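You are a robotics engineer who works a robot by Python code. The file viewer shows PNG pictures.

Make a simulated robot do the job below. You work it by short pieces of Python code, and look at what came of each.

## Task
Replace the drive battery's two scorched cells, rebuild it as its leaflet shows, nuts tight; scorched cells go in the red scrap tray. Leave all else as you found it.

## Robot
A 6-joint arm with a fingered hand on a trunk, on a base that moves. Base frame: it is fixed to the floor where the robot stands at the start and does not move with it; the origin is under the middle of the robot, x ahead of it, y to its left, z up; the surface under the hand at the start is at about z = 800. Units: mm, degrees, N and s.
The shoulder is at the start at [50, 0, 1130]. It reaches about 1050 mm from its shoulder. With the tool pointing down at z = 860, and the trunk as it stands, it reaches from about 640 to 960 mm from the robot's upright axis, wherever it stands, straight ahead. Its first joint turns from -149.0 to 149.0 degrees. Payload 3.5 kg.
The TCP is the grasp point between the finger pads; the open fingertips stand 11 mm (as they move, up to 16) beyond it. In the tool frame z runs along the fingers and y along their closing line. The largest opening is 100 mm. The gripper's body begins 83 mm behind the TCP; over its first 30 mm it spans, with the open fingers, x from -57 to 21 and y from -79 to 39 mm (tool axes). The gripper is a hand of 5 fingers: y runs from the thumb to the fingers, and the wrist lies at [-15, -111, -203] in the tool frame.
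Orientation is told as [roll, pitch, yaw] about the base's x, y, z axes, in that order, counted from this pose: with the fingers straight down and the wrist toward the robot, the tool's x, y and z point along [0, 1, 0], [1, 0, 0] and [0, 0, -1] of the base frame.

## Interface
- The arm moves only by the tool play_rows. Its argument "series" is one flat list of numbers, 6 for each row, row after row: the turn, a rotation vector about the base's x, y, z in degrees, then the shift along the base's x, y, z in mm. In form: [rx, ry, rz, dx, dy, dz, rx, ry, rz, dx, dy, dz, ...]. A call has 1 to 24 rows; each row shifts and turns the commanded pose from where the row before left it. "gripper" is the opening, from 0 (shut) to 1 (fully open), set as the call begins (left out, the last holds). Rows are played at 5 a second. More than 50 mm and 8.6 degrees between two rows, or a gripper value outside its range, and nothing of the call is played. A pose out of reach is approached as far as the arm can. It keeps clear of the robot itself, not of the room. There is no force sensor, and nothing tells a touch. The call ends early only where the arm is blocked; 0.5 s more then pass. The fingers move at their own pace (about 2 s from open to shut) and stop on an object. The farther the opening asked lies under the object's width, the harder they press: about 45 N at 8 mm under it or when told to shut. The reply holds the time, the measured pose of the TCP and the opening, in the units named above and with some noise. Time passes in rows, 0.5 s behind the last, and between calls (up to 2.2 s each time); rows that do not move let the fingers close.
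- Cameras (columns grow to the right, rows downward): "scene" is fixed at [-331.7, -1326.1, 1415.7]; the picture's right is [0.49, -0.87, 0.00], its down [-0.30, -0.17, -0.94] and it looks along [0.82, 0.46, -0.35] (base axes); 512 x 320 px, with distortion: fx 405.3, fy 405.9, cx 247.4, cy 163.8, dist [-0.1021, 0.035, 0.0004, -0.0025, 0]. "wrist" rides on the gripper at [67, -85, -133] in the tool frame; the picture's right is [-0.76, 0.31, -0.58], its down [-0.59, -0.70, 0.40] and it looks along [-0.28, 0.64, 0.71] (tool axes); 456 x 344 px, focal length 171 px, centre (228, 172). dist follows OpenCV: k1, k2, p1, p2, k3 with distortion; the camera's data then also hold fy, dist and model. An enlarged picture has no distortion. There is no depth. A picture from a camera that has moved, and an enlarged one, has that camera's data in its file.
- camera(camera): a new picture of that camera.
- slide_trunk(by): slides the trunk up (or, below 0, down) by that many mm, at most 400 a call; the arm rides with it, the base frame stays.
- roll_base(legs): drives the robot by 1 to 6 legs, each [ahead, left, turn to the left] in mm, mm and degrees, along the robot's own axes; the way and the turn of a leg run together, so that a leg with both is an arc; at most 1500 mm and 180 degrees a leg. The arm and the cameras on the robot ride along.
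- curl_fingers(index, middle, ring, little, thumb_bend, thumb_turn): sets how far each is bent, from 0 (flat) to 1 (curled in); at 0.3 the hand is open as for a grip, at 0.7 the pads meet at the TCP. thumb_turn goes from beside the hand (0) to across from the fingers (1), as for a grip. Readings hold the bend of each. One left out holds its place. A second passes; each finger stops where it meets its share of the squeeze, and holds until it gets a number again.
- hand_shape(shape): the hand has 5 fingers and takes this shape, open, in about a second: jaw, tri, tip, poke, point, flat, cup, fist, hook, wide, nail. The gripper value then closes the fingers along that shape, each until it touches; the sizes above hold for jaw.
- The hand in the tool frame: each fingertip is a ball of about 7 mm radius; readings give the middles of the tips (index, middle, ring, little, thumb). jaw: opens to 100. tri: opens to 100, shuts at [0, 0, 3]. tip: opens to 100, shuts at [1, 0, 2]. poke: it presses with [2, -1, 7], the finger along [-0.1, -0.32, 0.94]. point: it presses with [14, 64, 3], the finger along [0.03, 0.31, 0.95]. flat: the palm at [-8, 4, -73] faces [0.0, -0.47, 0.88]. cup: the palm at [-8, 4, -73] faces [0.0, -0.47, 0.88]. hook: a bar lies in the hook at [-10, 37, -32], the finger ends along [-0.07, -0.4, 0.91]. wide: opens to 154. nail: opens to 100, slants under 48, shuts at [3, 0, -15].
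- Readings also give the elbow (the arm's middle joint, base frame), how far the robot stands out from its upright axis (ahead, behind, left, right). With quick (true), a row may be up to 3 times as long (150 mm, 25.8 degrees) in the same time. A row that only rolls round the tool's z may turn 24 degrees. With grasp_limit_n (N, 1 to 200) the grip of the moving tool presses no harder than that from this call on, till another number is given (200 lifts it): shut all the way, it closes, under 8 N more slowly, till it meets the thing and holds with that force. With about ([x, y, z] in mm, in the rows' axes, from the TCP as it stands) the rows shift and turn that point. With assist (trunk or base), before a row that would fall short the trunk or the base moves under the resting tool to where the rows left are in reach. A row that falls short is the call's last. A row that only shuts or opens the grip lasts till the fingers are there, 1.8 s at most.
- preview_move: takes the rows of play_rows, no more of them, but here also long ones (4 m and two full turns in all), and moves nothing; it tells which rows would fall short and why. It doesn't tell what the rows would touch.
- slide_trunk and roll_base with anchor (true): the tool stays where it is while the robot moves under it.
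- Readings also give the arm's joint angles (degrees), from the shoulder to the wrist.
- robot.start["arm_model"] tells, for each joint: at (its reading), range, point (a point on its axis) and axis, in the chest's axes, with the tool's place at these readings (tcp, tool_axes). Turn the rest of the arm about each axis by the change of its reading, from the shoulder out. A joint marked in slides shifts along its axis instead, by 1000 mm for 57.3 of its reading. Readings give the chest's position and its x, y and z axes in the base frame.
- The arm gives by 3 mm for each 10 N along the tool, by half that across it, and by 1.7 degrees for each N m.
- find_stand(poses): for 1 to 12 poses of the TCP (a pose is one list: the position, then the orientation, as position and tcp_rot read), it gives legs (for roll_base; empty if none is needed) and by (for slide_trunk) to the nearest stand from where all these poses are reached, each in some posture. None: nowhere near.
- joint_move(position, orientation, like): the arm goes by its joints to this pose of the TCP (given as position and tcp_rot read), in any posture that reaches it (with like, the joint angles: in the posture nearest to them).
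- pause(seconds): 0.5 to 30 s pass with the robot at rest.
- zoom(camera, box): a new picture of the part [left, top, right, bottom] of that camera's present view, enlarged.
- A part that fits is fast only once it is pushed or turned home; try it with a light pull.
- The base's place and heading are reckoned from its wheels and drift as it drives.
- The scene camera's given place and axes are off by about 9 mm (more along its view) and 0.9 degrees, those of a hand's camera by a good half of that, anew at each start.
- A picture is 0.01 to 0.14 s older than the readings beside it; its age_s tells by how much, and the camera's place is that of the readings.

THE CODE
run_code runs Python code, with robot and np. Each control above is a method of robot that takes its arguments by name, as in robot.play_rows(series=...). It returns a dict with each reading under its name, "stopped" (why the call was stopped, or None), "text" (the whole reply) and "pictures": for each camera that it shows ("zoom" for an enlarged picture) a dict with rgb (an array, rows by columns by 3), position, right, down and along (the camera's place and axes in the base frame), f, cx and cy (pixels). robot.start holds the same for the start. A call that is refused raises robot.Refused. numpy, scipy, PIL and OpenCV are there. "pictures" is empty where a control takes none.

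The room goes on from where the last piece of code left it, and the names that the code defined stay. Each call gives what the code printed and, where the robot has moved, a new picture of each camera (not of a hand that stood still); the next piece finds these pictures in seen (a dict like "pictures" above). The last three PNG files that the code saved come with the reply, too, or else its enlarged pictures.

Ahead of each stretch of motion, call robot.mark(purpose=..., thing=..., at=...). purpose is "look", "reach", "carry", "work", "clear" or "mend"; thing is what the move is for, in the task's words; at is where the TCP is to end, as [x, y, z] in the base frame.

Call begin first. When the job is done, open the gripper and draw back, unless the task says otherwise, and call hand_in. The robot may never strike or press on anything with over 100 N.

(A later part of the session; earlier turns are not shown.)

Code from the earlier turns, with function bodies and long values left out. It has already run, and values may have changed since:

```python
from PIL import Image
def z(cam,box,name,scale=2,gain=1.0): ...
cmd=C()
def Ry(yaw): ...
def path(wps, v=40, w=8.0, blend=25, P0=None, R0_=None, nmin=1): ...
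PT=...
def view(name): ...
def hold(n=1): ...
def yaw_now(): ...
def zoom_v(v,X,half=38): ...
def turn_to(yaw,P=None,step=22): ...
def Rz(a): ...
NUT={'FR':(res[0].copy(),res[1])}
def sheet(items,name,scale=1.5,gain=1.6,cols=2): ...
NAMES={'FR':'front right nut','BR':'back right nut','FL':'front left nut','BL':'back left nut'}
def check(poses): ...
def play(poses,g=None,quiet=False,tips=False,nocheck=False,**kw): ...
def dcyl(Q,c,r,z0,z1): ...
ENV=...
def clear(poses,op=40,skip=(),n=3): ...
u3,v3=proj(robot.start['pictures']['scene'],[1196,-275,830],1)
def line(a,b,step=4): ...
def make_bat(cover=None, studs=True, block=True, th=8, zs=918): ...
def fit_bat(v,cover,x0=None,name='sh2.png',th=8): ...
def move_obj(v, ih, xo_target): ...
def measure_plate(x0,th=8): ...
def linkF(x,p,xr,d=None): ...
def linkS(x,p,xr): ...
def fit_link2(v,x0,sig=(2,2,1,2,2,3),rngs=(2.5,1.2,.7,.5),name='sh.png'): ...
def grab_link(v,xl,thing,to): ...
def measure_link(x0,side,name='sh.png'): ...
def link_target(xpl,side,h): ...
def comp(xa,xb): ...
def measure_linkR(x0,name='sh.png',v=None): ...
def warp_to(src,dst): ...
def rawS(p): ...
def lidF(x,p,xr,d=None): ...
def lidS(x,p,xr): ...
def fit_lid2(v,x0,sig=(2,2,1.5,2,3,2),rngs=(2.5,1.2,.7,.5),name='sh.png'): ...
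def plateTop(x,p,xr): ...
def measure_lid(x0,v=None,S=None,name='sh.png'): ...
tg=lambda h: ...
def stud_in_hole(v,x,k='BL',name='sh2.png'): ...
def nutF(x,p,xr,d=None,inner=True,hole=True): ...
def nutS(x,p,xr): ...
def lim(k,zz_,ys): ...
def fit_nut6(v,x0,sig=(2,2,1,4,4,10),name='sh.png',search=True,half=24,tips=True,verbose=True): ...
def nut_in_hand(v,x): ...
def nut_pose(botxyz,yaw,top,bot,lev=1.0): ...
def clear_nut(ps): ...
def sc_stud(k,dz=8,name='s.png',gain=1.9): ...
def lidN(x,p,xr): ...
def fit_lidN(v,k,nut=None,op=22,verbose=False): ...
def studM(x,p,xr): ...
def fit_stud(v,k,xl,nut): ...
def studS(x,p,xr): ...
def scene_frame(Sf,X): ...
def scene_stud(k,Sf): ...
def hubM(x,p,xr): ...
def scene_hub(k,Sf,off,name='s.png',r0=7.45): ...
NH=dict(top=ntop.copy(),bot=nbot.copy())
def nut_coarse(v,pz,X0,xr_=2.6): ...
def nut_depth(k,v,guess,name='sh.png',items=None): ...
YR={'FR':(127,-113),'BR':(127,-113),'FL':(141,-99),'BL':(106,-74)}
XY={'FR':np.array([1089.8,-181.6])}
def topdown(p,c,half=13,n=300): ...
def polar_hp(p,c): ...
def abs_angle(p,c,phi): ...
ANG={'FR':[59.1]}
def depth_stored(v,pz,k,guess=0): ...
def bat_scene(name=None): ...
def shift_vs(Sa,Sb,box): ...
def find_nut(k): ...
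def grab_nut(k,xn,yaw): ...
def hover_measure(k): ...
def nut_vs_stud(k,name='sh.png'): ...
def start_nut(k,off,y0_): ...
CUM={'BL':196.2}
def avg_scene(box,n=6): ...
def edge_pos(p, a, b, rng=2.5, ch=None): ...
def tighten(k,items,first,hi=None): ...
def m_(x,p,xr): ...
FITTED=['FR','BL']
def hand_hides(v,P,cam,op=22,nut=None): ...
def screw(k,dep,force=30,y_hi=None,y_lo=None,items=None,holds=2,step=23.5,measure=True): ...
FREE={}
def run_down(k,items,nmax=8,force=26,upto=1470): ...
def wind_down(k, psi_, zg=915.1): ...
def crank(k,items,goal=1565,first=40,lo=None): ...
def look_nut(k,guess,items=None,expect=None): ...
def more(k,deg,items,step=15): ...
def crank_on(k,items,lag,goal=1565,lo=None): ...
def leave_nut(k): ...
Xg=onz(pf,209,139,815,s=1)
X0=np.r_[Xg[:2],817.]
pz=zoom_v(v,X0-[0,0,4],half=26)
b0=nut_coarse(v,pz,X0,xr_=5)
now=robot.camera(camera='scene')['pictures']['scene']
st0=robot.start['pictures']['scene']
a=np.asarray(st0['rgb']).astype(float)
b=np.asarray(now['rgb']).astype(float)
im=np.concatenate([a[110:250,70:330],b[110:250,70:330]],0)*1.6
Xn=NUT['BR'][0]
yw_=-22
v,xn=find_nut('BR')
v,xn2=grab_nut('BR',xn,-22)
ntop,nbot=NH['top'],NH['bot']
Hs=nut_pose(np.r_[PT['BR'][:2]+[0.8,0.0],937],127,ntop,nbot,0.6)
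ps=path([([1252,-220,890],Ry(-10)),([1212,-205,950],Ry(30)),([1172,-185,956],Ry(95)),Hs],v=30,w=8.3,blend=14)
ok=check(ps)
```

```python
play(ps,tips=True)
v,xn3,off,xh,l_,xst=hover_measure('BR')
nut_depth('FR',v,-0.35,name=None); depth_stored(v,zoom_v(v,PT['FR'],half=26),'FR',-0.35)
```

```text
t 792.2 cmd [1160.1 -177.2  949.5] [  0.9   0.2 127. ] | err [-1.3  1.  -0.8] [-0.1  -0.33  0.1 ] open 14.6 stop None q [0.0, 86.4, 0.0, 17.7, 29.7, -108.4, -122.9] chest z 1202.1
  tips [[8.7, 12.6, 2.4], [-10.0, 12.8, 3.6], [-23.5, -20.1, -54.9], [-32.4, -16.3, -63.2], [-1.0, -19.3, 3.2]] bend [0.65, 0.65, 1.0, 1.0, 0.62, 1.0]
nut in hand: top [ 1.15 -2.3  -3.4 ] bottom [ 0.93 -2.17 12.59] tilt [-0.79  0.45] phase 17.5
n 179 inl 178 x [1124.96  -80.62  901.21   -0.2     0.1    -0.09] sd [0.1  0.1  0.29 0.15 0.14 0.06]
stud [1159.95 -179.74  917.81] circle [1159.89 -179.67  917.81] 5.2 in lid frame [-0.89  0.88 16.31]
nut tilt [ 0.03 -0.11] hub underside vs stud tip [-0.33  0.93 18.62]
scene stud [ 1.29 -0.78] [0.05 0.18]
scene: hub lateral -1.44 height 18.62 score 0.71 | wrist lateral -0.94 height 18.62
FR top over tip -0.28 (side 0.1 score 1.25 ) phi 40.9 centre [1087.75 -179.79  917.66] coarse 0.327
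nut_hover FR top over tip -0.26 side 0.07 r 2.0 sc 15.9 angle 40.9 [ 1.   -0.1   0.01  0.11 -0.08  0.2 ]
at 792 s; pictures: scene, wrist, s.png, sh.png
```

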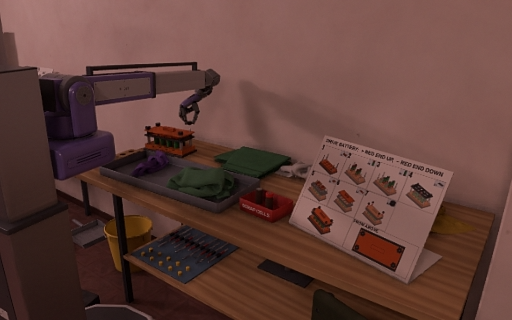

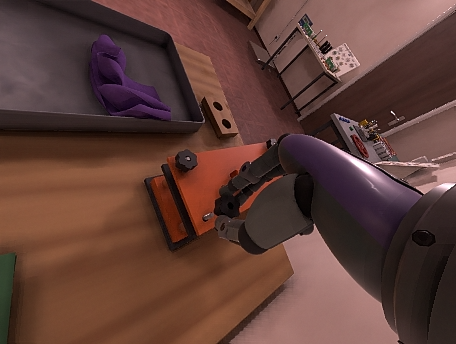

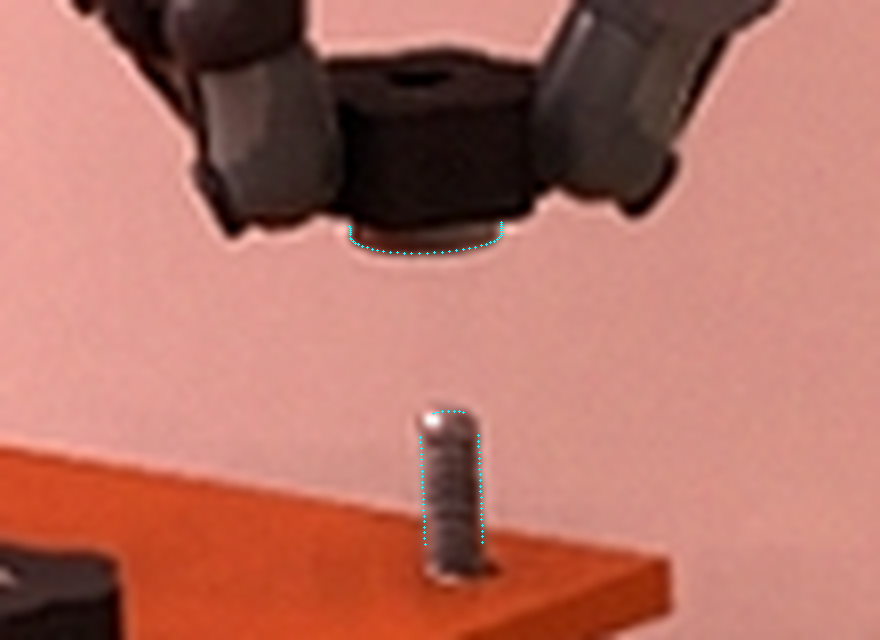

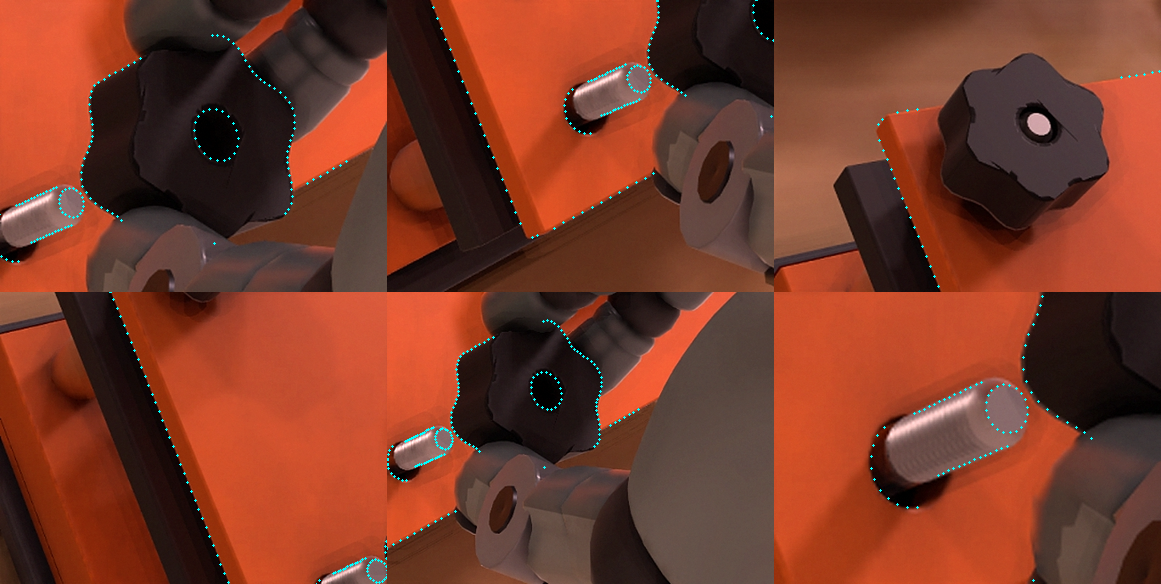

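```python
import inspect
print(cmd.P, yaw_now(), XY, YR, CUM, ANG, NH)
```

```text
[1160.11 -177.24  949.54] 127.00170956538746 {'FR': array([1089.8, -181.6]), 'BL': array([1174. ,   14.2]), 'FL': array([1088.2,   21.1])} {'FR': (127, -113), 'BR': (127, -113), 'FL': (140, -100), 'BL': (115, -85)} {'BL': np.float64(1886.4235094180654), 'FL': np.float64(1565.5347517032042)} {'FR': [59.1, np.float64(180.12218159648023), np.float64(294.2777324896862), np.float64(173.6581472064398), np.float64(127.03082682926473), np.float64(102.15750764346294), np.float64(78.4228137720442), np.float64(57.76283092172909), np.float64(57.592779920536934), np.float64(52.82291197236108), np.float64(49.09061029540741), np.float64(50.059419547217445), np.float64(50.278910274816965), np.float64(35.843105903377285)], 'BL': [116.8], 'FL': [np.float64(212.94492424237148), np.float64(336.03667648998584), np.float64(93.56248125184102), np.float64(248.2476851175303), np.float64(2.950820151766653), np.float64(123.2028195939554), np.float64(275.915027685543), np.float64(241.59984897421737), np.float64(216.58098585973752), np.float64(199.08635413812377), np.float64(180.48725959558354), np.float64(144.0407833894581), np.float64(128.48265256802364), np.float64(123.46800838518251), np.float64(116.6586551725776), np.float64(107.49954705975853), np.float64(96.13815274473515), np.float64(87.34623415653304), np.float64(89.01252077796254)]} {'top': array([ 1.15, -2.3 , -3.4 ]), 'bot': array([ 0.93, -2.17, 12.59]), 'zt': np.float64(-3.3499411503835175), 'phase': np.float64(16.514417308772707)}
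at 792 s; pictures: none, as the robot has not moved
```

```python
NAMES.setdefault('BR','back right nut')
Pe=cmd.P+[0.4,-1.1,-15.6]
robot.mark(purpose='carry',thing=NAMES['BR'],at=[1160.4,-178.6,926])
P0=cmd.P.copy()
play([(P0+(Pe-P0)*f,cmd.R) for f in (0.4,0.8,1.0)],tips=True)
v,x,off=nut_vs_stud('BR')
```

```text
t 793.3 cmd [1160.5 -178.3  933.9] [  0.9   0.2 127. ] | err [ 0.2  0.3 -0.8] [-0.09 -0.19 -0.  ] open 14.6 stop None q [0.1, 85.3, 0.0, 17.8, 29.5, -107.5, -123.4] chest z 1202.1
  tips [[8.7, 12.6, 2.4], [-10.0, 12.8, 3.6], [-23.5, -20.1, -54.9], [-32.4, -16.3, -63.2], [-1.0, -19.3, 3.2]] bend [0.65, 0.65, 1.0, 1.0, 0.62, 1.0]
nut in hand: top [ 1.14 -2.27 -3.39] bottom [ 0.89 -2.16 12.6 ] tilt [-0.89  0.39] phase 17.3
nut tilt [-0.01 -0.15] phi 24.3 lid [1126.37  -80.61  900.97   -0.2     0.1    -0.13] hub underside vs stud tip [ 0.01 -0.81  3.11] lateral 0.65
at 793 s; pictures: scene, wrist, s.png, sh.png
```

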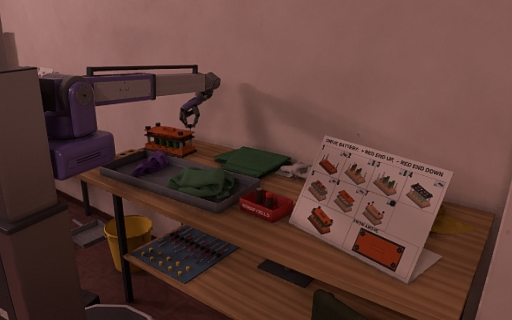

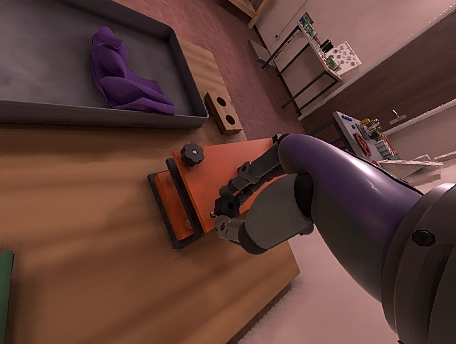

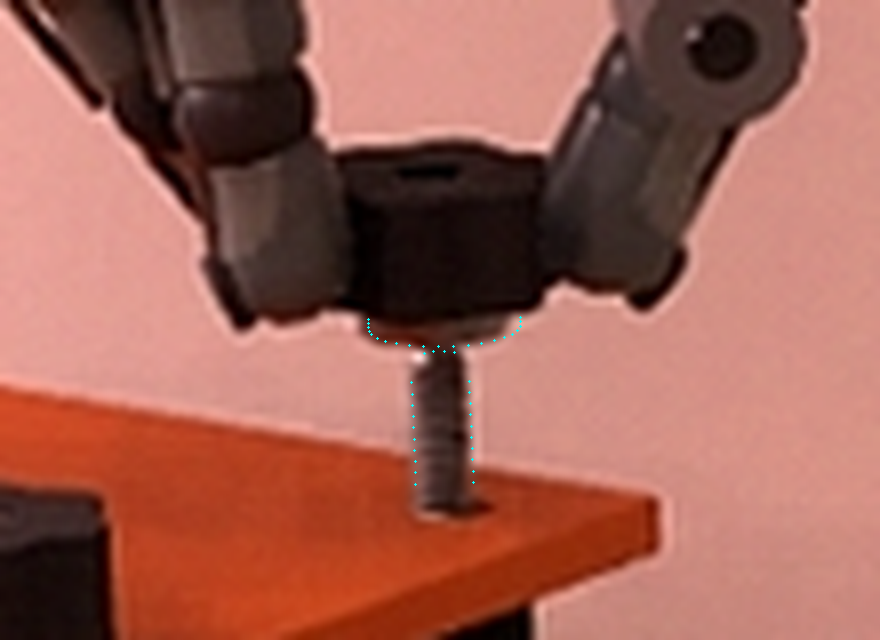

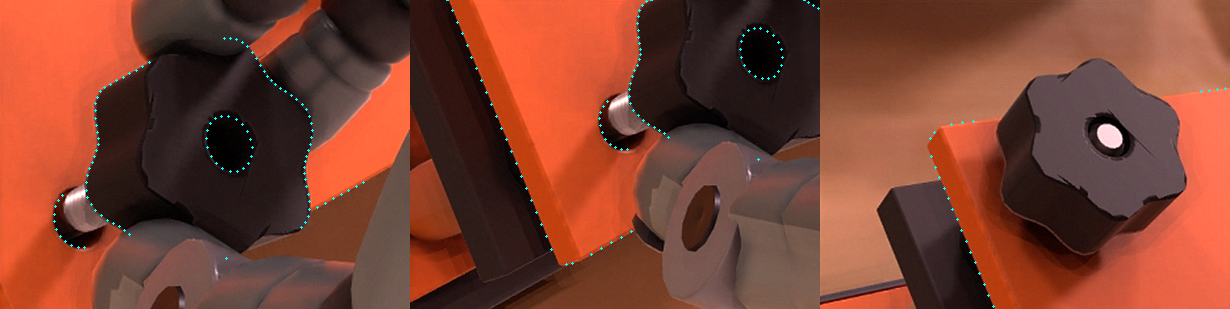

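```python
P0=cmd.P.copy(); Pe=P0+[0.0,0.15,-7.5]
play([(P0+(Pe-P0)*f,cmd.R) for f in (0.4,0.75,1.0)],tips=True)
v,x,off=nut_vs_stud('BR')
```

```text
t 794.4 cmd [1160.5 -178.2  926.4] [  0.9   0.2 127. ] | err [-1.  -0.4 -0. ] [-0.09 -0.19 -0.  ] open 16.4 stop None q [0.2, 84.8, 0.0, 17.9, 29.4, -107.1, -123.8] chest z 1202.1
  tips [[9.4, 14.3, 3.9], [-10.0, 12.8, 3.6], [-23.5, -20.1, -54.9], [-32.4, -16.3, -63.2], [0.4, -19.1, 2.9]] bend [0.65, 0.66, 1.0, 1.0, 0.62, 1.0]
nut in hand: top [ 1.33 -1.87 -3.38] bottom [ 0.89 -1.9  12.61] tilt [-1.56 -0.12] phase 14.0
nut tilt [-0.26 -0.91] phi 21.1 lid [1125.17  -80.3   901.56   -0.12   -0.04   -0.16] hub underside vs stud tip [-0.12 -1.36 -4.25] lateral 1.0
at 794 s; pictures: scene, wrist, s.png, sh.png
```

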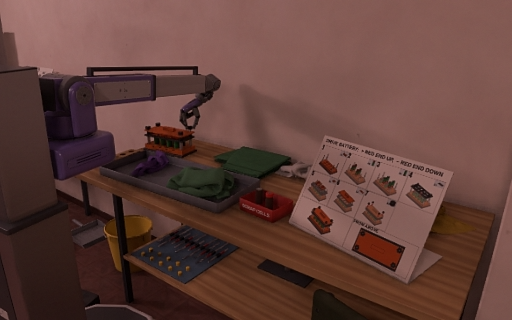

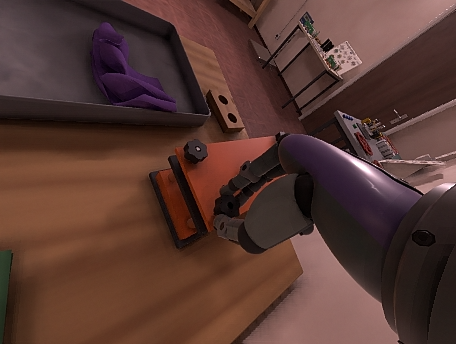

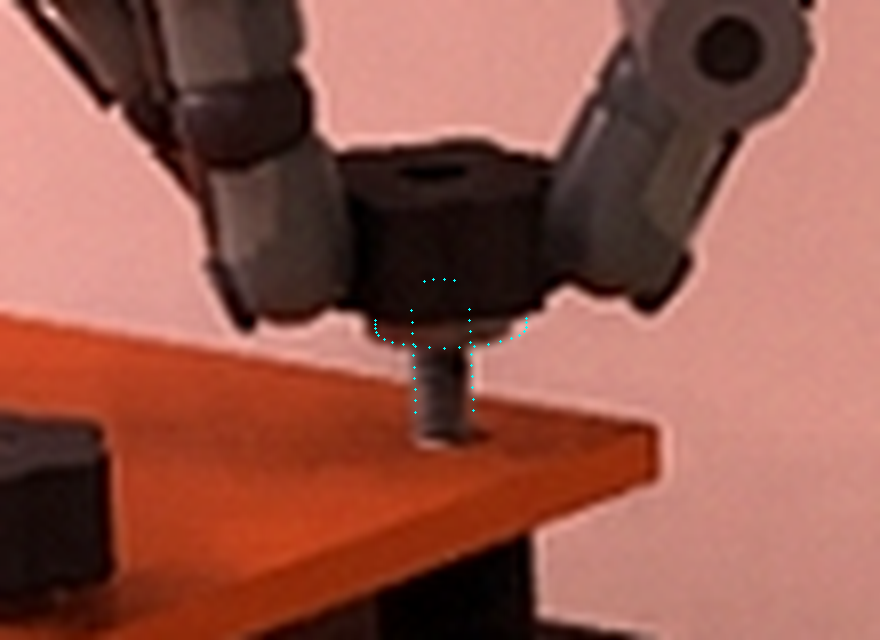

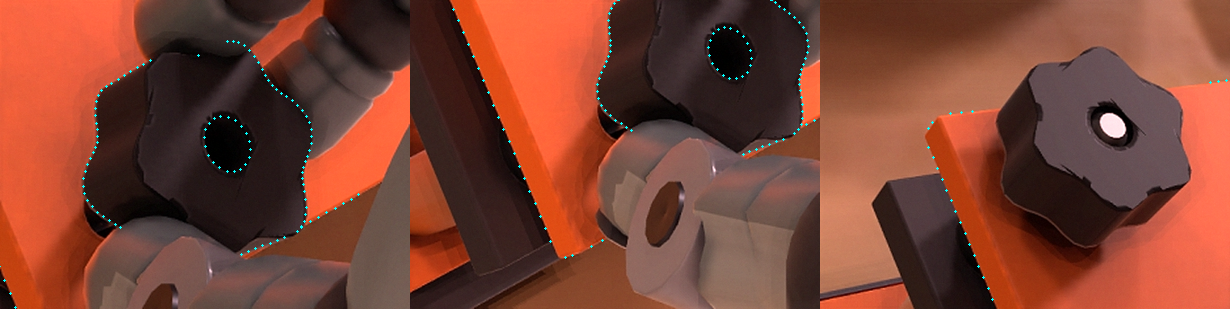

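```python
XY['BR']=np.array([1160.3,-179.4]); YR['BR']=(127,-113)
d,tn=start_nut('BR',off,127); CUM['BR']=tn; print(d,tn)
```

```text
t 795.4 cmd [1160.4 -179.   917.6] [  0.   0. 127.] | err [0.1 1.  1.1] [-0.16  0.38  0.  ] open 16.7 stop None q [0.3, 84.2, 0.0, 17.9, 29.9, -106.6, -124.3] chest z 1202.2
  tips [[8.9, 14.6, 4.9], [-10.0, 12.8, 3.6], [-23.5, -20.1, -54.9], [-32.4, -16.3, -63.2], [0.4, -19.1, 2.9]] bend [0.65, 0.66, 1.0, 1.0, 0.62, 1.0]
nut in hand: top [ 0.61 -1.51 -3.4 ] bottom [ 0.6  -1.46 12.6 ] tilt [-0.05  0.16] phase 13.9
nut tilt [0.11 0.29] phi 20.9 lid [1125.73  -80.23  901.16   -0.14   -0.05   -0.22] hub underside vs stud tip [  0.02  -0.59 -11.69] lateral 0.47
  angle 320.9 [ 0.03  0.11  0.08 -0.11  0.09  1.  ]
[('lid', (np.float64(5.1), 3, 5)), ('nutFR', (np.float64(22.6), 5, 7)), ('plate', (np.float64(26.6), 0, 5))]
t 798.2 cmd [1160.4 -179.   917.6] [   0.    0. -113.] | err [-1.1 -1.3  0.3] [-0.22 -0.01  0.2 ] open 16.2 stop None q [-13.9, 83.9, 0.0, 16.3, -30.2, -105.8, 124.0] chest z 1202.1
  tips [[8.9, 14.8, 3.8], [-8.9, 14.0, 3.9], [-23.5, -20.1, -54.9], [-32.4, -16.3, -63.2], [-0.7, -16.4, 2.3]] bend [0.64, 0.64, 1.0, 1.0, 0.64, 1.0]
BR top over tip 3.14 (side 0 score 1.04 ) phi 23.6 centre [1159.41 -180.35  921.39] coarse 0.281
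  angle 83.6 [ 0.07  1.   -0.1  -0.03  0.06 -0.05] nut turned 237.3
3.1433333333333344 237.30686547250912
at 798 s; pictures: scene, wrist, s.png, sh.png
```

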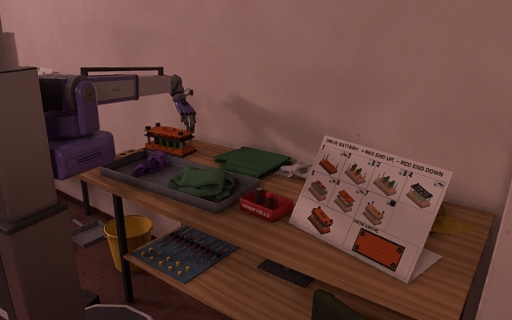

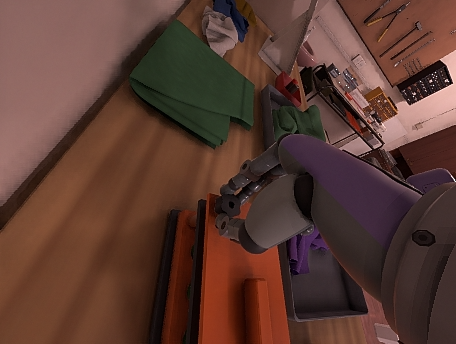

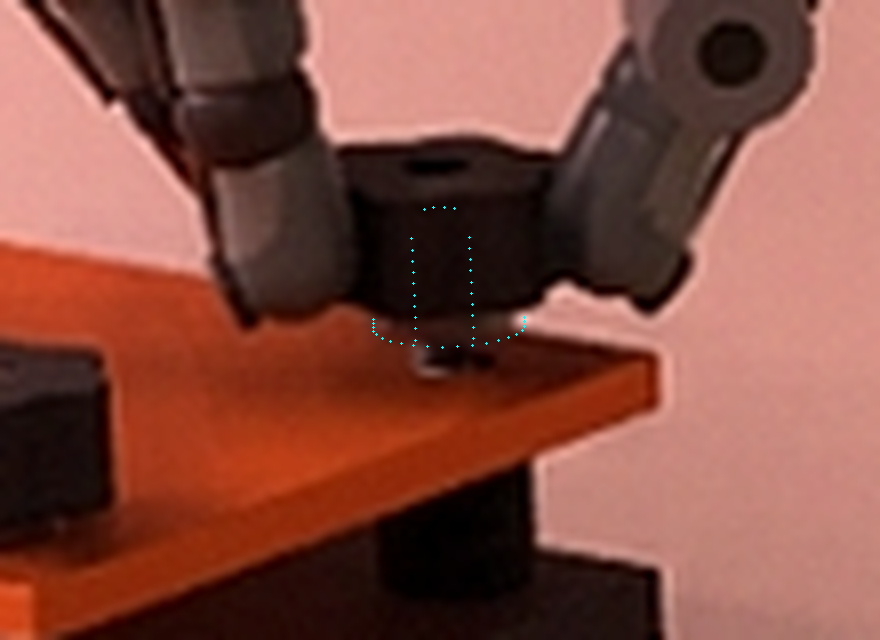

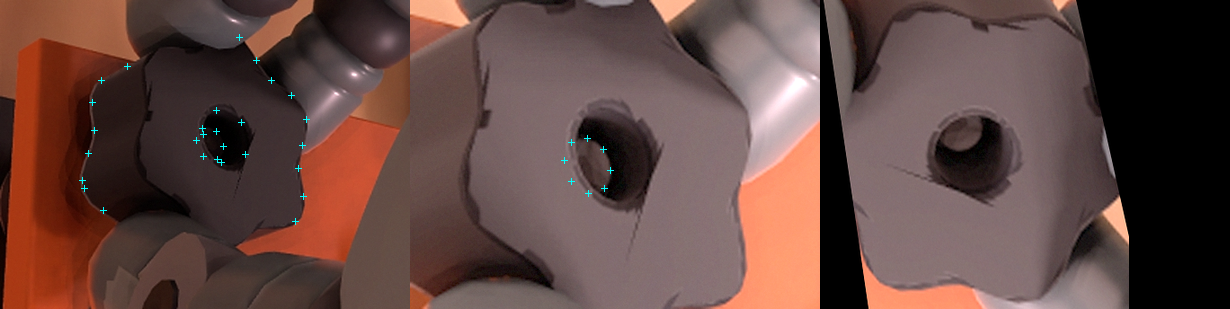

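```python
items=[]
run_down('BR',items,force=26,upto=1300)
sheet(items,'sh.png',scale=0.7,gain=1.6,cols=4)
print(CUM['BR'],ANG['BR'][-1],FREE['BR'])
```

```text
BR top over tip 3.15 (side 0.1 score 1.05 ) phi 23.5 centre [1160.48 -180.17  921.2 ] coarse 0.367
  tips [[10.2, 13.1, 4.4], [-3.8, 14.9, 3.9], [-3.0, -16.4, 2.0]] ring 1.0 err [-0.5  0.5 -2. ] yaw -113.0 hand turned 240
BR top over tip 2.44 (side 0 score 1.08 ) phi 3.3 centre [1159.72 -178.95  920.53] coarse 0.242
  angle 243.3 [ 0.11  0.24 -0.15 -0.2   1.    0.09] nut turned 200.2
  total 438 expected depth 2.56
BR top over tip 2.51 (side 0 score 1.19 ) phi 56.7 centre [1160.55 -179.63  920.64] coarse 0.306
  tips [[8.7, 13.0, 3.4], [-7.6, 14.5, 3.8], [-0.4, -17.9, 2.3]] ring 1.0 err [-0.5 -0.5 -1.7] yaw -113.3 hand turned 240
BR top over tip 1.89 (side 0 score 1.29 ) phi 54.8 centre [1158.89 -179.21  919.97] coarse 0.255
  angle 354.8 [-0.02 -0.02  0.01  0.03 -0.    1.  ] nut turned 248.6
  total 686 expected depth 1.87
BR top over tip 1.82 (side 0 score 1.28 ) phi 5.1 centre [1160.78 -179.57  919.95] coarse 0.29
  tips [[8.8, 14.3, 4.0], [-9.3, 14.3, 3.1], [-0.2, -16.5, 2.6]] ring 1.0 err [-0.8  0.4 -2.5] yaw -112.7 hand turned 240
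BR top over tip 1.28 (side 0 score 1.46 ) phi 17.3 centre [1160.24 -179.24  919.28] coarse 0.291
  angle 137.3 [-0.01  0.12  1.   -0.07  0.03  0.12] nut turned 217.4
  total 904 expected depth 1.27
BR top over tip 1.26 (side 0 score 1.32 ) phi 18.0 centre [1160.53 -179.86  919.35] coarse 0.353
  tips [[9.0, 15.7, 4.2], [-10.2, 14.6, 2.1], [-0.3, -16.1, 2.4]] ring 1.0 err [ 0.1 -0.2 -0.8] yaw -113.1 hand turned 240
BR top over tip 0.6 (side 0 score 1.42 ) phi 20.4 centre [1160.09 -180.75  918.68] coarse 0.287
  angle 260.4 [ 0.36  0.29 -0.18 -0.02  1.    0.14] nut turned 236.9
  total 1140 expected depth 0.61
1140.4226107835764 260.43652617521127 [(np.float64(237.30686547250912), np.float64(3.150814262576365)), (np.float64(437.5304731801942), np.float64(2.5146375744994622)), (np.float64(686.107424588592), np.float64(1.8241460428094658)), (np.float64(903.5228886413513), np.float64(1.260214198218469))]
at 830 s; pictures: scene, wrist, sh.png
```

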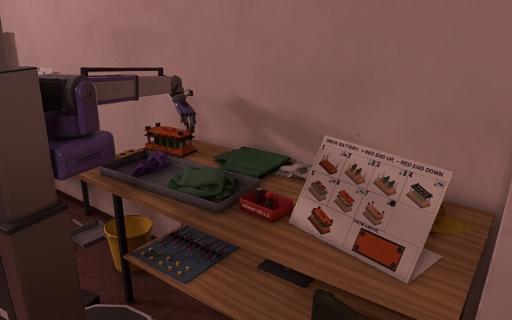

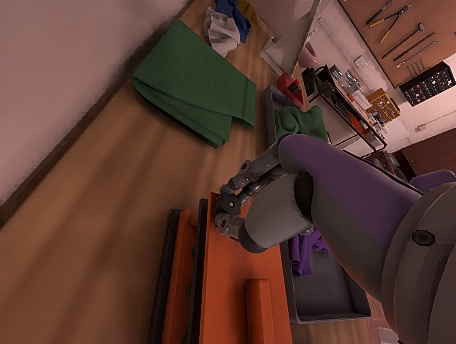

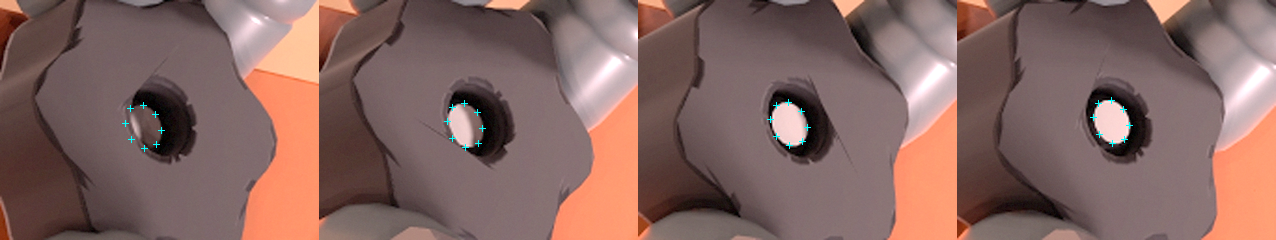

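```python
k='BR'
robot.mark(purpose='work',thing=NAMES[k]+', screwed down',at=[XY[k][0],XY[k][1],915.3])
wind_down(k,94.4,zg=915.3)
vf=view(k+'free'); df,phi,c=nut_depth(k,vf,0.6,name=None); print('phase',(phi-yaw_now())%60, cmd.r['position'])
assert abs((phi-yaw_now())%60-46)<7 and np.linalg.norm(c[:2]-PT[k][:2])<2.6
play(hold(3)+turn_to(-113,None,step=20),g=0,grasp_limit_n=200,quiet=True); r=cmd.r
print('  tips',[r['fingertips'][i] for i in(0,1,4)],'ring',r['bend'][2],'err',(np.array(r['position'])-cmd.P).round(1),'yaw',r['tcp_rot'][2])
items=[]; d,tn=look_nut(k,0.05,items); CUM[k]+=tn; print(CUM[k])
sheet(items,'sh.png',scale=0.9,gain=1.6,cols=3)
```

```text
BR top over tip 0.6 (side 0 score 1.26 ) phi 20.8 centre [1160.55 -179.7   918.61] coarse 0.355
phase 46.427659221598645 [1159.7, -179.3, 915.3]
  tips [[9.4, 15.0, 3.9], [-10.1, 11.3, 2.4], [4.6, -15.8, 2.3]] ring 1.0 err [-1.2  0.2 -1.2] yaw -112.9
BR top over tip -0.12 (side -0.1 score 1.23 ) phi 44.1 centre [1159.98 -178.76  918.05] coarse 0.23
  angle 44.1 [ 1.   -0.08 -0.18  0.18 -0.02 -0.07] nut turned 216.3
1356.7293091526583
at 838 s; pictures: scene, wrist, sh.png
```

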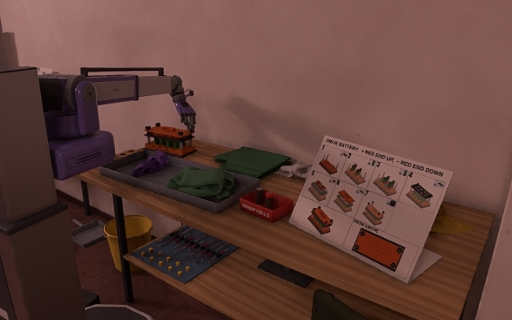

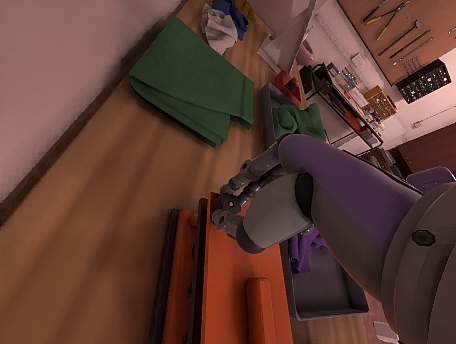

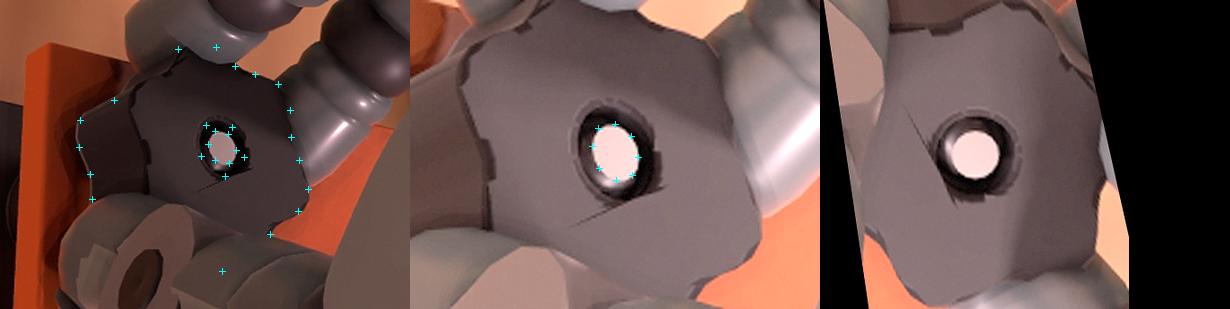

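```python
robot.mark(purpose='work',thing=NAMES[k]+', tightened',at=[XY[k][0],XY[k][1],915.1])
wind_down(k,118.1,zg=915.1)
vf=view(k+'free'); df,phi,c=nut_depth(k,vf,0.0,name=None); print('phase',(phi-yaw_now())%60, cmd.r['position'])
assert abs((phi-yaw_now())%60-46)<7 and np.linalg.norm(c[:2]-PT[k][:2])<2.6
first=100; n=6
play(hold(3)+[(cmd.P.copy(),Rz(-first*(i+1)/n)@cmd.R) for i in range(n)],g=0,grasp_limit_n=200,quiet=True); r=cmd.r
print('  tips',[r['fingertips'][i] for i in(0,1,4)],'ring',r['bend'][2],'err',(np.array(r['position'])-cmd.P).round(1),'yaw',r['tcp_rot'][2])
items=[]; d,tn=look_nut(k,-0.25,items); CUM[k]+=tn; lag=first-tn; print(CUM[k],lag)
sheet(items,'sh.png',scale=0.9,gain=1.6,cols=3)
```

```text
BR top over tip 0.0 (side 0.1 score 1.12 ) phi 44.2 centre [1160.91 -178.82  918.01] coarse 0.299
phase 46.12156403083782 [1160.0, -180.2, 915.1]
  tips [[10.2, 13.4, 2.8], [-8.6, 13.2, 4.6], [2.1, -16.5, 2.5]] ring 1.0 err [ 0.2 -0.5  0.5] yaw 17.8
BR top over tip -0.44 (side 0 score 0.9 ) phi 59.5 centre [1160.12 -180.31  917.76] coarse 0.256
  angle 299.5 [ 0.04  0.16  0.05 -0.26  1.   -0.11] nut turned 104.6
1461.3404012720298 -4.611092119371449
at 846 s; pictures: scene, wrist, sh.png
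```

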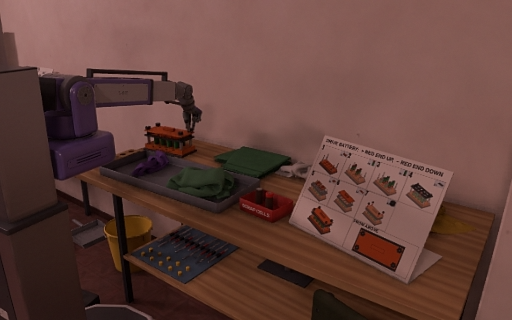

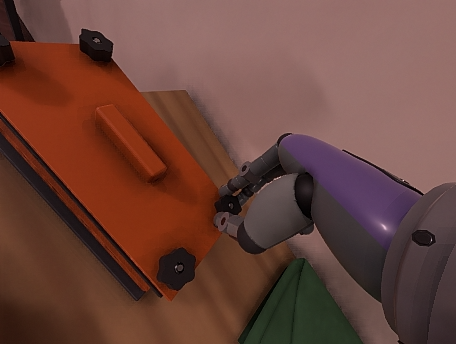

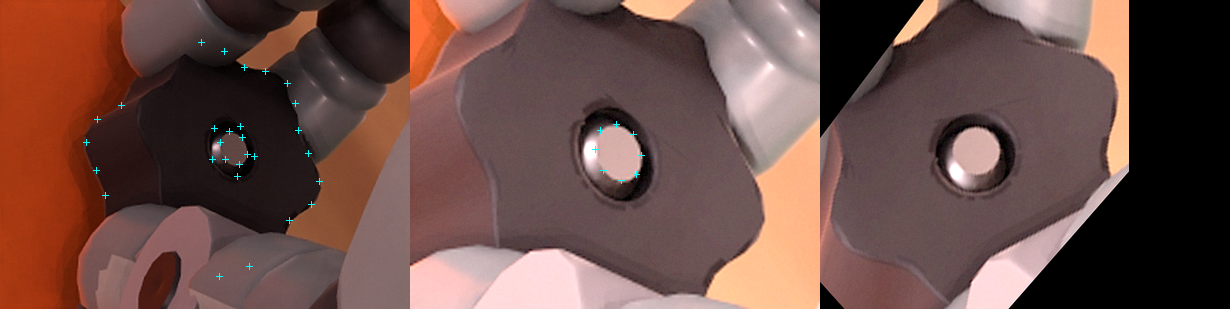

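```python
items=[]
lag=crank_on(k,items,lag,goal=1565)
print(CUM[k],lag,yaw_now())
sheet(items[1::3],'sh.png',scale=0.6,gain=1.6,cols=4)
```

```text
tips [[9.1, 11.3, 3.4], [-8.8, 13.9, 4.3], [-3.6, -16.7, 1.9]] err [ 1.5  0.3 -0.6] yaw -4.1 cmd -3.9 hand turned 22
BR top over tip -0.4 (side 0 score 0.93 ) phi 46.6 centre [1160.41 -179.9   917.71] coarse 0.261
  angle 286.6 [-0.08  0.27 -0.02 -0.19  1.   -0.01] nut turned 12.9
  total 1474 lag 4
  tips [[9.2, 12.2, 3.2], [-8.7, 12.7, 3.4], [1.8, -17.2, 2.6]] err [ 0.9 -0.9 -0.2] yaw -25.9 cmd -25.9 hand turned 22
BR top over tip -0.44 (side 0 score 0.85 ) phi 15.8 centre [1160.71 -180.21  917.71] coarse 0.267
  angle 255.8 [-0.25  0.39 -0.02 -0.13  1.    0.27] nut turned 30.8
  total 1505 lag -4
  tips [[9.2, 13.3, 3.7], [-8.7, 12.7, 3.4], [1.5, -16.8, 2.4]] err [ 0.7 -0.7 -0.2] yaw -48.0 cmd -47.9 hand turned 22
BR top over tip -0.52 (side 0 score 0.95 ) phi 54.1 centre [1159.82 -179.83  917.7 ] coarse 0.264
  angle 234.1 [ 0.4  -0.01 -0.08  1.    0.15  0.17] nut turned 21.7
  total 1527 lag -4
  tips [[8.4, 11.6, 2.5], [-7.3, 14.8, 4.3], [-3.7, -17.1, 2.1]] err [1.3 1.4 0.4] yaw -70.1 cmd -69.9 hand turned 22
BR top over tip -0.64 (side 0.1 score 1.0 ) phi 45.0 centre [1159.8  -180.05  917.71] coarse 0.261
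  angle 225.0 [ 0.27  0.16 -0.14  1.    0.34  0.44] nut turned 9.2
  total 1536 lag 9
  tips [[9.7, 11.2, 2.7], [-7.3, 14.8, 4.3], [-5.8, -15.8, 1.5]] err [ 3.1 -0.9  0. ] yaw -91.8 cmd -91.9 hand turned 22
BR top over tip -0.72 (side 0.1 score 1.01 ) phi 32.9 centre [1160.02 -179.92  917.71] coarse 0.246
  angle 212.9 [ 0.45 -0.01 -0.08  1.    0.24  0.29] nut turned 12.1
  total 1548 lag 19
  tips [[9.7, 11.2, 2.7], [-7.3, 14.8, 4.3], [-3.5, -17.3, 2.4]] err [ 0.  -1.  -0.1] yaw -101.4 cmd -101.9 hand turned 10
BR top over tip -0.68 (side 0.1 score 0.96 ) phi 19.9 centre [1159.48 -180.61  917.71] coarse 0.265
  angle 199.9 [ 0.34  0.08 -0.01  1.    0.27  0.24] nut turned 13.0
  total 1561 lag 16
  tips [[9.7, 11.2, 2.7], [-7.3, 14.8, 4.3], [-3.5, -17.3, 2.4]] err [ 1.1 -0.8 -0.3] yaw -109.7 cmd -109.9 hand turned 8.029274334424144
BR top over tip -0.8 (side 0.1 score 0.97 ) phi 12.3 centre [1160.08 -178.91  917.7 ] coarse 0.244
  angle 192.3 [ 0.11 -0.07  0.08  1.   -0.02  0.17] nut turned 7.6
  total 1569 lag 16
1568.608355604645 16.15022788243772 -109.92927433442414
at 856 s; pictures: scene, wrist, sh.png
```

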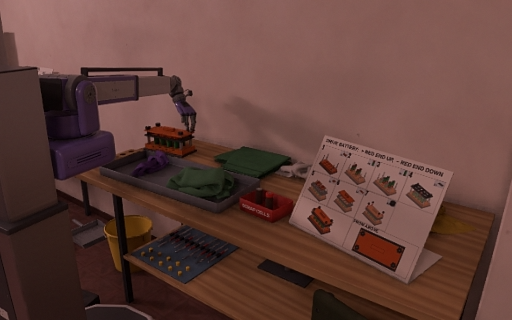

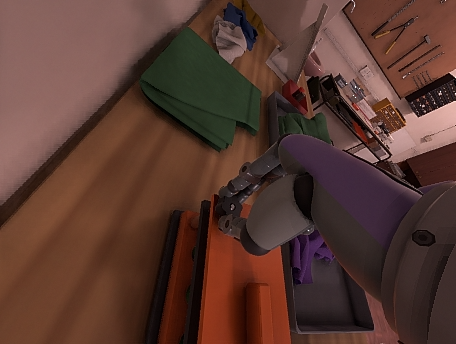

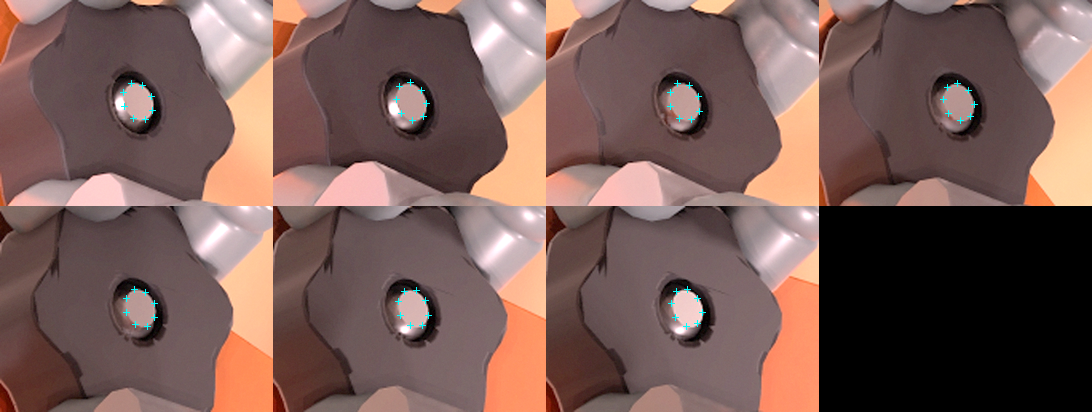

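```python
leave_nut(k)
FITTED.append('BR') if 'BR' not in FITTED else None
print(cmd.P,yaw_now())
```

```text
BR top over tip -0.32 (side 0.1 score 0.99 ) phi 11.6 centre [1160.14 -180.16  917.61] coarse 0.348
BRfree BR top over tip -0.35 side 0.0 r 2.0 sc 11.2 angle 192.2 [ 0.45 -0.03 -0.08  1.    0.15  0.09]
t 858.3 cmd [1160.3 -179.4  941.1] [   0.     0.  -109.9] | err [-1.5  0.  -0.8] [-0.22 -0.03 -0.17] open 40.9 stop None q [-14.0, 85.6, 0.0, 15.8, -31.3, -105.9, 120.8] chest z 1202.3
  tips [[9.5, 27.2, 5.0], [-8.2, 26.8, 4.2], [-24.1, -17.3, -40.8], [-32.6, -16.3, -48.9], [0.6, -28.1, 2.8]] bend [0.54, 0.54, 0.94, 0.96, 0.53, 1.0]
BR top over tip -0.32 (side 0 score 1.09 ) phi 12.1 centre [1159.93 -179.68  917.61] coarse 0.347
  angle 192.1 [ 0.3  -0.14  0.09  1.    0.19  0.19] nut turned 0.1
BRt BR top over tip -0.28 side 0.06 r 2.0 sc 12.0 angle 192.6 [ 0.27  0.07 -0.24  1.    0.3   0.04]
[1160.3 -179.4  941.1] -109.92927433442414
at 858 s; pictures: scene, wrist, sh2.png
```

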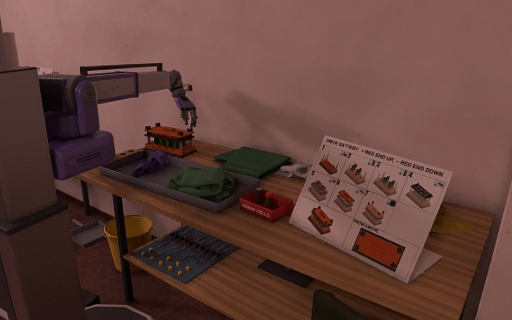

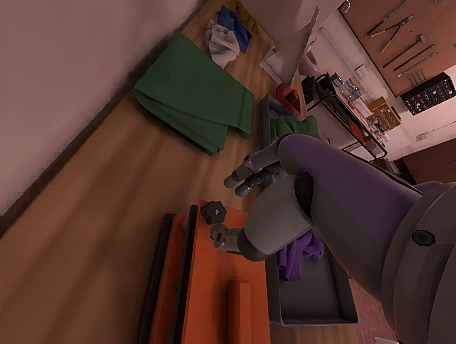

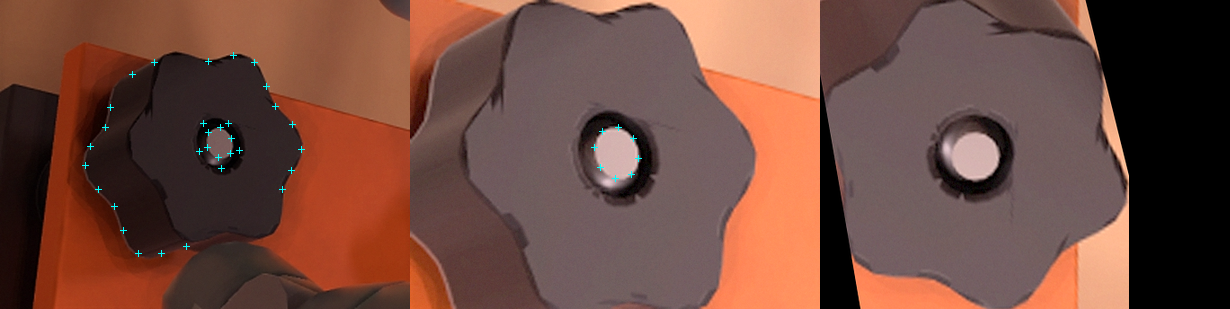

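```python
for n,val in list(globals().items()):
    if n.startswith('_') or callable(val) or inspect.ismodule(val): continue
    if isinstance(val,(list,dict)) and len(val)>0 and (n.isupper() or len(val)>8):
        print(n,type(val).__name__,len(val), list(val.keys())[:8] if isinstance(val,dict) else type(val[0]).__name__)
```

```text
r dict 18 ['stopped', 'text', 'time_s', 'position', 'tcp_rot', 'opening', 'shape', 'bend']
zl dict 9 ['position', 'right', 'down', 'along', 'f', 'cx', 'cy', 'age_s']
zb dict 9 ['position', 'right', 'down', 'along', 'f', 'cx', 'cy', 'age_s']
S1 dict 9 ['position', 'right', 'down', 'along', 'f', 'cx', 'cy', 'age_s']
W1 dict 9 ['position', 'right', 'down', 'along', 'f', 'cx', 'cy', 'age_s']
S2 dict 9 ['position', 'right', 'down', 'along', 'f', 'cx', 'cy', 'age_s']
p dict 9 ['position', 'right', 'down', 'along', 'f', 'cx', 'cy', 'age_s']
S3 dict 9 ['position', 'right', 'down', 'along', 'f', 'cx', 'cy', 'age_s']
W2 dict 9 ['position', 'right', 'down', 'along', 'f', 'cx', 'cy', 'age_s']
W3 dict 9 ['position', 'right', 'down', 'along', 'f', 'cx', 'cy', 'age_s']
AM dict 7 ['at', 'range', 'point', 'axis', 'slides', 'tcp', 'tool_axes']
S4 dict 9 ['position', 'right', 'down', 'along', 'f', 'cx', 'cy', 'age_s']
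W4 dict 9 ['position', 'right', 'down', 'along', 'f', 'cx', 'cy', 'age_s']
W5 dict 9 ['position', 'right', 'down', 'along', 'f', 'cx', 'cy', 'age_s']
W6 dict 9 ['position', 'right', 'down', 'along', 'f', 'cx', 'cy', 'age_s']
W7 dict 9 ['position', 'right', 'down', 'along', 'f', 'cx', 'cy', 'age_s']
S5 dict 9 ['position', 'right', 'down', 'along', 'f', 'cx', 'cy', 'age_s']
W8 dict 9 ['position', 'right', 'down', 'along', 'f', 'cx', 'cy', 'age_s']
r0 dict 18 ['stopped', 'text', 'time_s', 'position', 'tcp_rot', 'opening', 'shape', 'bend']
cam0 dict 9 ['position', 'right', 'down', 'along', 'f', 'cx', 'cy', 'age_s']
LOG list 329 tuple
VIEWS list 250 dict
PT dict 4 ['FR', 'BR', 'FL', 'BL']
Wt dict 9 ['position', 'right', 'down', 'along', 'f', 'cx', 'cy', 'age_s']
TIPOBS list 5 tuple
pz dict 9 ['position', 'right', 'down', 'along', 'f', 'cx', 'cy', 'age_s']
S dict 9 ['position', 'right', 'down', 'along', 'f', 'cx', 'cy', 'age_s']
v5 dict 9 ['name', 'P', 'R', 'pic', 'obs', 'rd', 'load', 'z']
v6 dict 9 ['name', 'P', 'R', 'pic', 'obs', 'rd', 'load', 'z']
NS dict 3 ['r0', 'a', 'h']
items list 21 tuple
vv dict 9 ['name', 'P', 'R', 'pic', 'obs', 'rd', 'load', 'z']
LID0 dict 4 ['FR', 'BR', 'BL', 'FL']
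pz0 dict 10 ['position', 'right', 'down', 'along', 'f', 'cx', 'cy', 'age_s']
S0 dict 9 ['position', 'right', 'down', 'along', 'f', 'cx', 'cy', 'age_s']
Wb dict 10 ['position', 'right', 'down', 'along', 'f', 'cx', 'cy', 'age_s']
s OptimizeResult 12 ['x', 'cost', 'fun', 'jac', 'grad', 'optimality', 'active_mask', 'nfev']
S1f dict 9 ['position', 'right', 'down', 'along', 'f', 'cx', 'cy', 'age_s']
NP dict 4 ['FR', 'BR', 'FL', 'BL']
ps list 20 tuple
NUT dict 4 ['FR', 'BR', 'BL', 'FL']
NAMES dict 4 ['FR', 'BR', 'FL', 'BL']
CALV list 11 dict
vH dict 9 ['name', 'P', 'R', 'pic', 'obs', 'rd', 'load', 'z']
WH dict 9 ['position', 'right', 'down', 'along', 'f', 'cx', 'cy', 'age_s']
WH2 dict 9 ['position', 'right', 'down', 'along', 'f', 'cx', 'cy', 'age_s']
WC2 dict 9 ['position', 'right', 'down', 'along', 'f', 'cx', 'cy', 'age_s']
r_ dict 17 ['stopped', 'text', 'time_s', 'position', 'tcp_rot', 'opening', 'shape', 'bend']
pz2 dict 9 ['position', 'right', 'down', 'along', 'f', 'cx', 'cy', 'age_s']
VN dict 59 ['arrive', 'half', 'overFR', 'atFR', 'gripFR', 'FR90', 'FR180', 'FRback1']
pf dict 9 ['position', 'right', 'down', 'along', 'f', 'cx', 'cy', 'age_s']
Sd dict 10 ['position', 'right', 'down', 'along', 'f', 'cx', 'cy', 'age_s']
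Wd dict 10 ['position', 'right', 'down', 'along', 'f', 'cx', 'cy', 'age_s']
Sb dict 10 ['position', 'right', 'down', 'along', 'f', 'cx', 'cy', 'age_s']
Wc dict 9 ['position', 'right', 'down', 'along', 'f', 'cx', 'cy', 'age_s']
Sc dict 9 ['position', 'right', 'down', 'along', 'f', 'cx', 'cy', 'age_s']
Sg dict 9 ['position', 'right', 'down', 'along', 'f', 'cx', 'cy', 'age_s']
W7f dict 9 ['position', 'right', 'down', 'along', 'f', 'cx', 'cy', 'age_s']
Wv2 dict 9 ['position', 'right', 'down', 'along', 'f', 'cx', 'cy', 'age_s']
Wv7 dict 9 ['position', 'right', 'down', 'along', 'f', 'cx', 'cy', 'age_s']
Wl dict 10 ['position', 'right', 'down', 'along', 'f', 'cx', 'cy', 'age_s']
Wl2 dict 10 ['position', 'right', 'down', 'along', 'f', 'cx', 'cy', 'age_s']
Sk dict 10 ['position', 'right', 'down', 'along', 'f', 'cx', 'cy', 'age_s']
LINKP dict 4 ['R', 'L', 'Rat', 'Lat']
Scells dict 9 ['position', 'right', 'down', 'along', 'f', 'cx', 'cy', 'age_s']
St dict 9 ['position', 'right', 'down', 'along', 'f', 'cx', 'cy', 'age_s']
zl2 dict 9 ['position', 'right', 'down', 'along', 'f', 'cx', 'cy', 'age_s']
CT dict 8 [(1, 'F'), (1, 'B'), (2, 'F'), (2, 'B'), (3, 'F'), (3, 'B'), (4, 'F'), (4, 'B')]
SP list 2 ndarray
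SPARE list 2 ndarray
WHo dict 10 ['position', 'right', 'down', 'along', 'f', 'cx', 'cy', 'age_s']
ENV dict 18 ['table', 'wall', 'holder', 'tray', 'purple', 'block', 'foot', 'studFR']
names list 57 str
sp dict 12 ['position', 'right', 'down', 'along', 'f', 'cx', 'cy', 'fy']
PD dict 7 ['rb', 'rh', 'hb', 'rw', 'th', 'hx', 'hy']
allp list 9 dict
Sf dict 9 ['position', 'right', 'down', 'along', 'f', 'cx', 'cy', 'age_s']
LK dict 8 ['hx', 'hy', 'px', 'pr', 'a', 'b', 'h', 'th']
OTHER list 1 ndarray
PLV dict 2 [1, -1]
Sn dict 9 ['position', 'right', 'down', 'along', 'f', 'cx', 'cy', 'age_s']
LI dict 4 ['hx', 'hy', 'th', 'rh']
ND dict 4 ['r0', 'a', 'h', 'rh']
SG dict 4 ['FR', 'BR', 'FL', 'BL']
STL dict 4 ['FR', 'BL', 'FL', 'BR']
pzs_ dict 10 ['position', 'right', 'down', 'along', 'f', 'cx', 'cy', 'age_s']
SST dict 4 ['FR', 'BL', 'FL', 'BR']
NH dict 4 ['top', 'bot', 'zt', 'phase']
YR dict 4 ['FR', 'BR', 'FL', 'BL']
XY dict 4 ['FR', 'BL', 'FL', 'BR']
DONE dict 4 ['FR', 'BL', 'FL', 'BR']
DEP dict 4 ['FR', 'BL', 'FL', 'BR']
ANG dict 4 ['FR', 'BL', 'FL', 'BR']
Snow dict 9 ['position', 'right', 'down', 'along', 'f', 'cx', 'cy', 'age_s']
pzf dict 10 ['position', 'right', 'down', 'along', 'f', 'cx', 'cy', 'age_s']
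CUM dict 3 ['BL', 'FL', 'BR']
Sa dict 9 ['position', 'right', 'down', 'along', 'f', 'cx', 'cy', 'age_s']
Saf dict 9 ['position', 'right', 'down', 'along', 'f', 'cx', 'cy', 'age_s']
S1w dict 9 ['position', 'right', 'down', 'along', 'f', 'cx', 'cy', 'age_s']
segs dict 14 ['lid front bottom L', 'lid front bottom M', 'lid front bottom R', 'lid right bottom F', 'lid right bottom B', 'lid back top R', 'lid left top F', 'plate front top L']
pzr dict 10 ['position', 'right', 'down', 'along', 'f', 'cx', 'cy', 'age_s']
FITTED list 4 str
FREE dict 2 ['FL', 'BR']
tiles list 24 Image
now dict 12 ['position', 'right', 'down', 'along', 'f', 'cx', 'cy', 'fy']
st0 dict 12 ['position', 'right', 'down', 'along', 'f', 'cx', 'cy', 'fy']
at 858 s; pictures: none, as the robot has not moved
```

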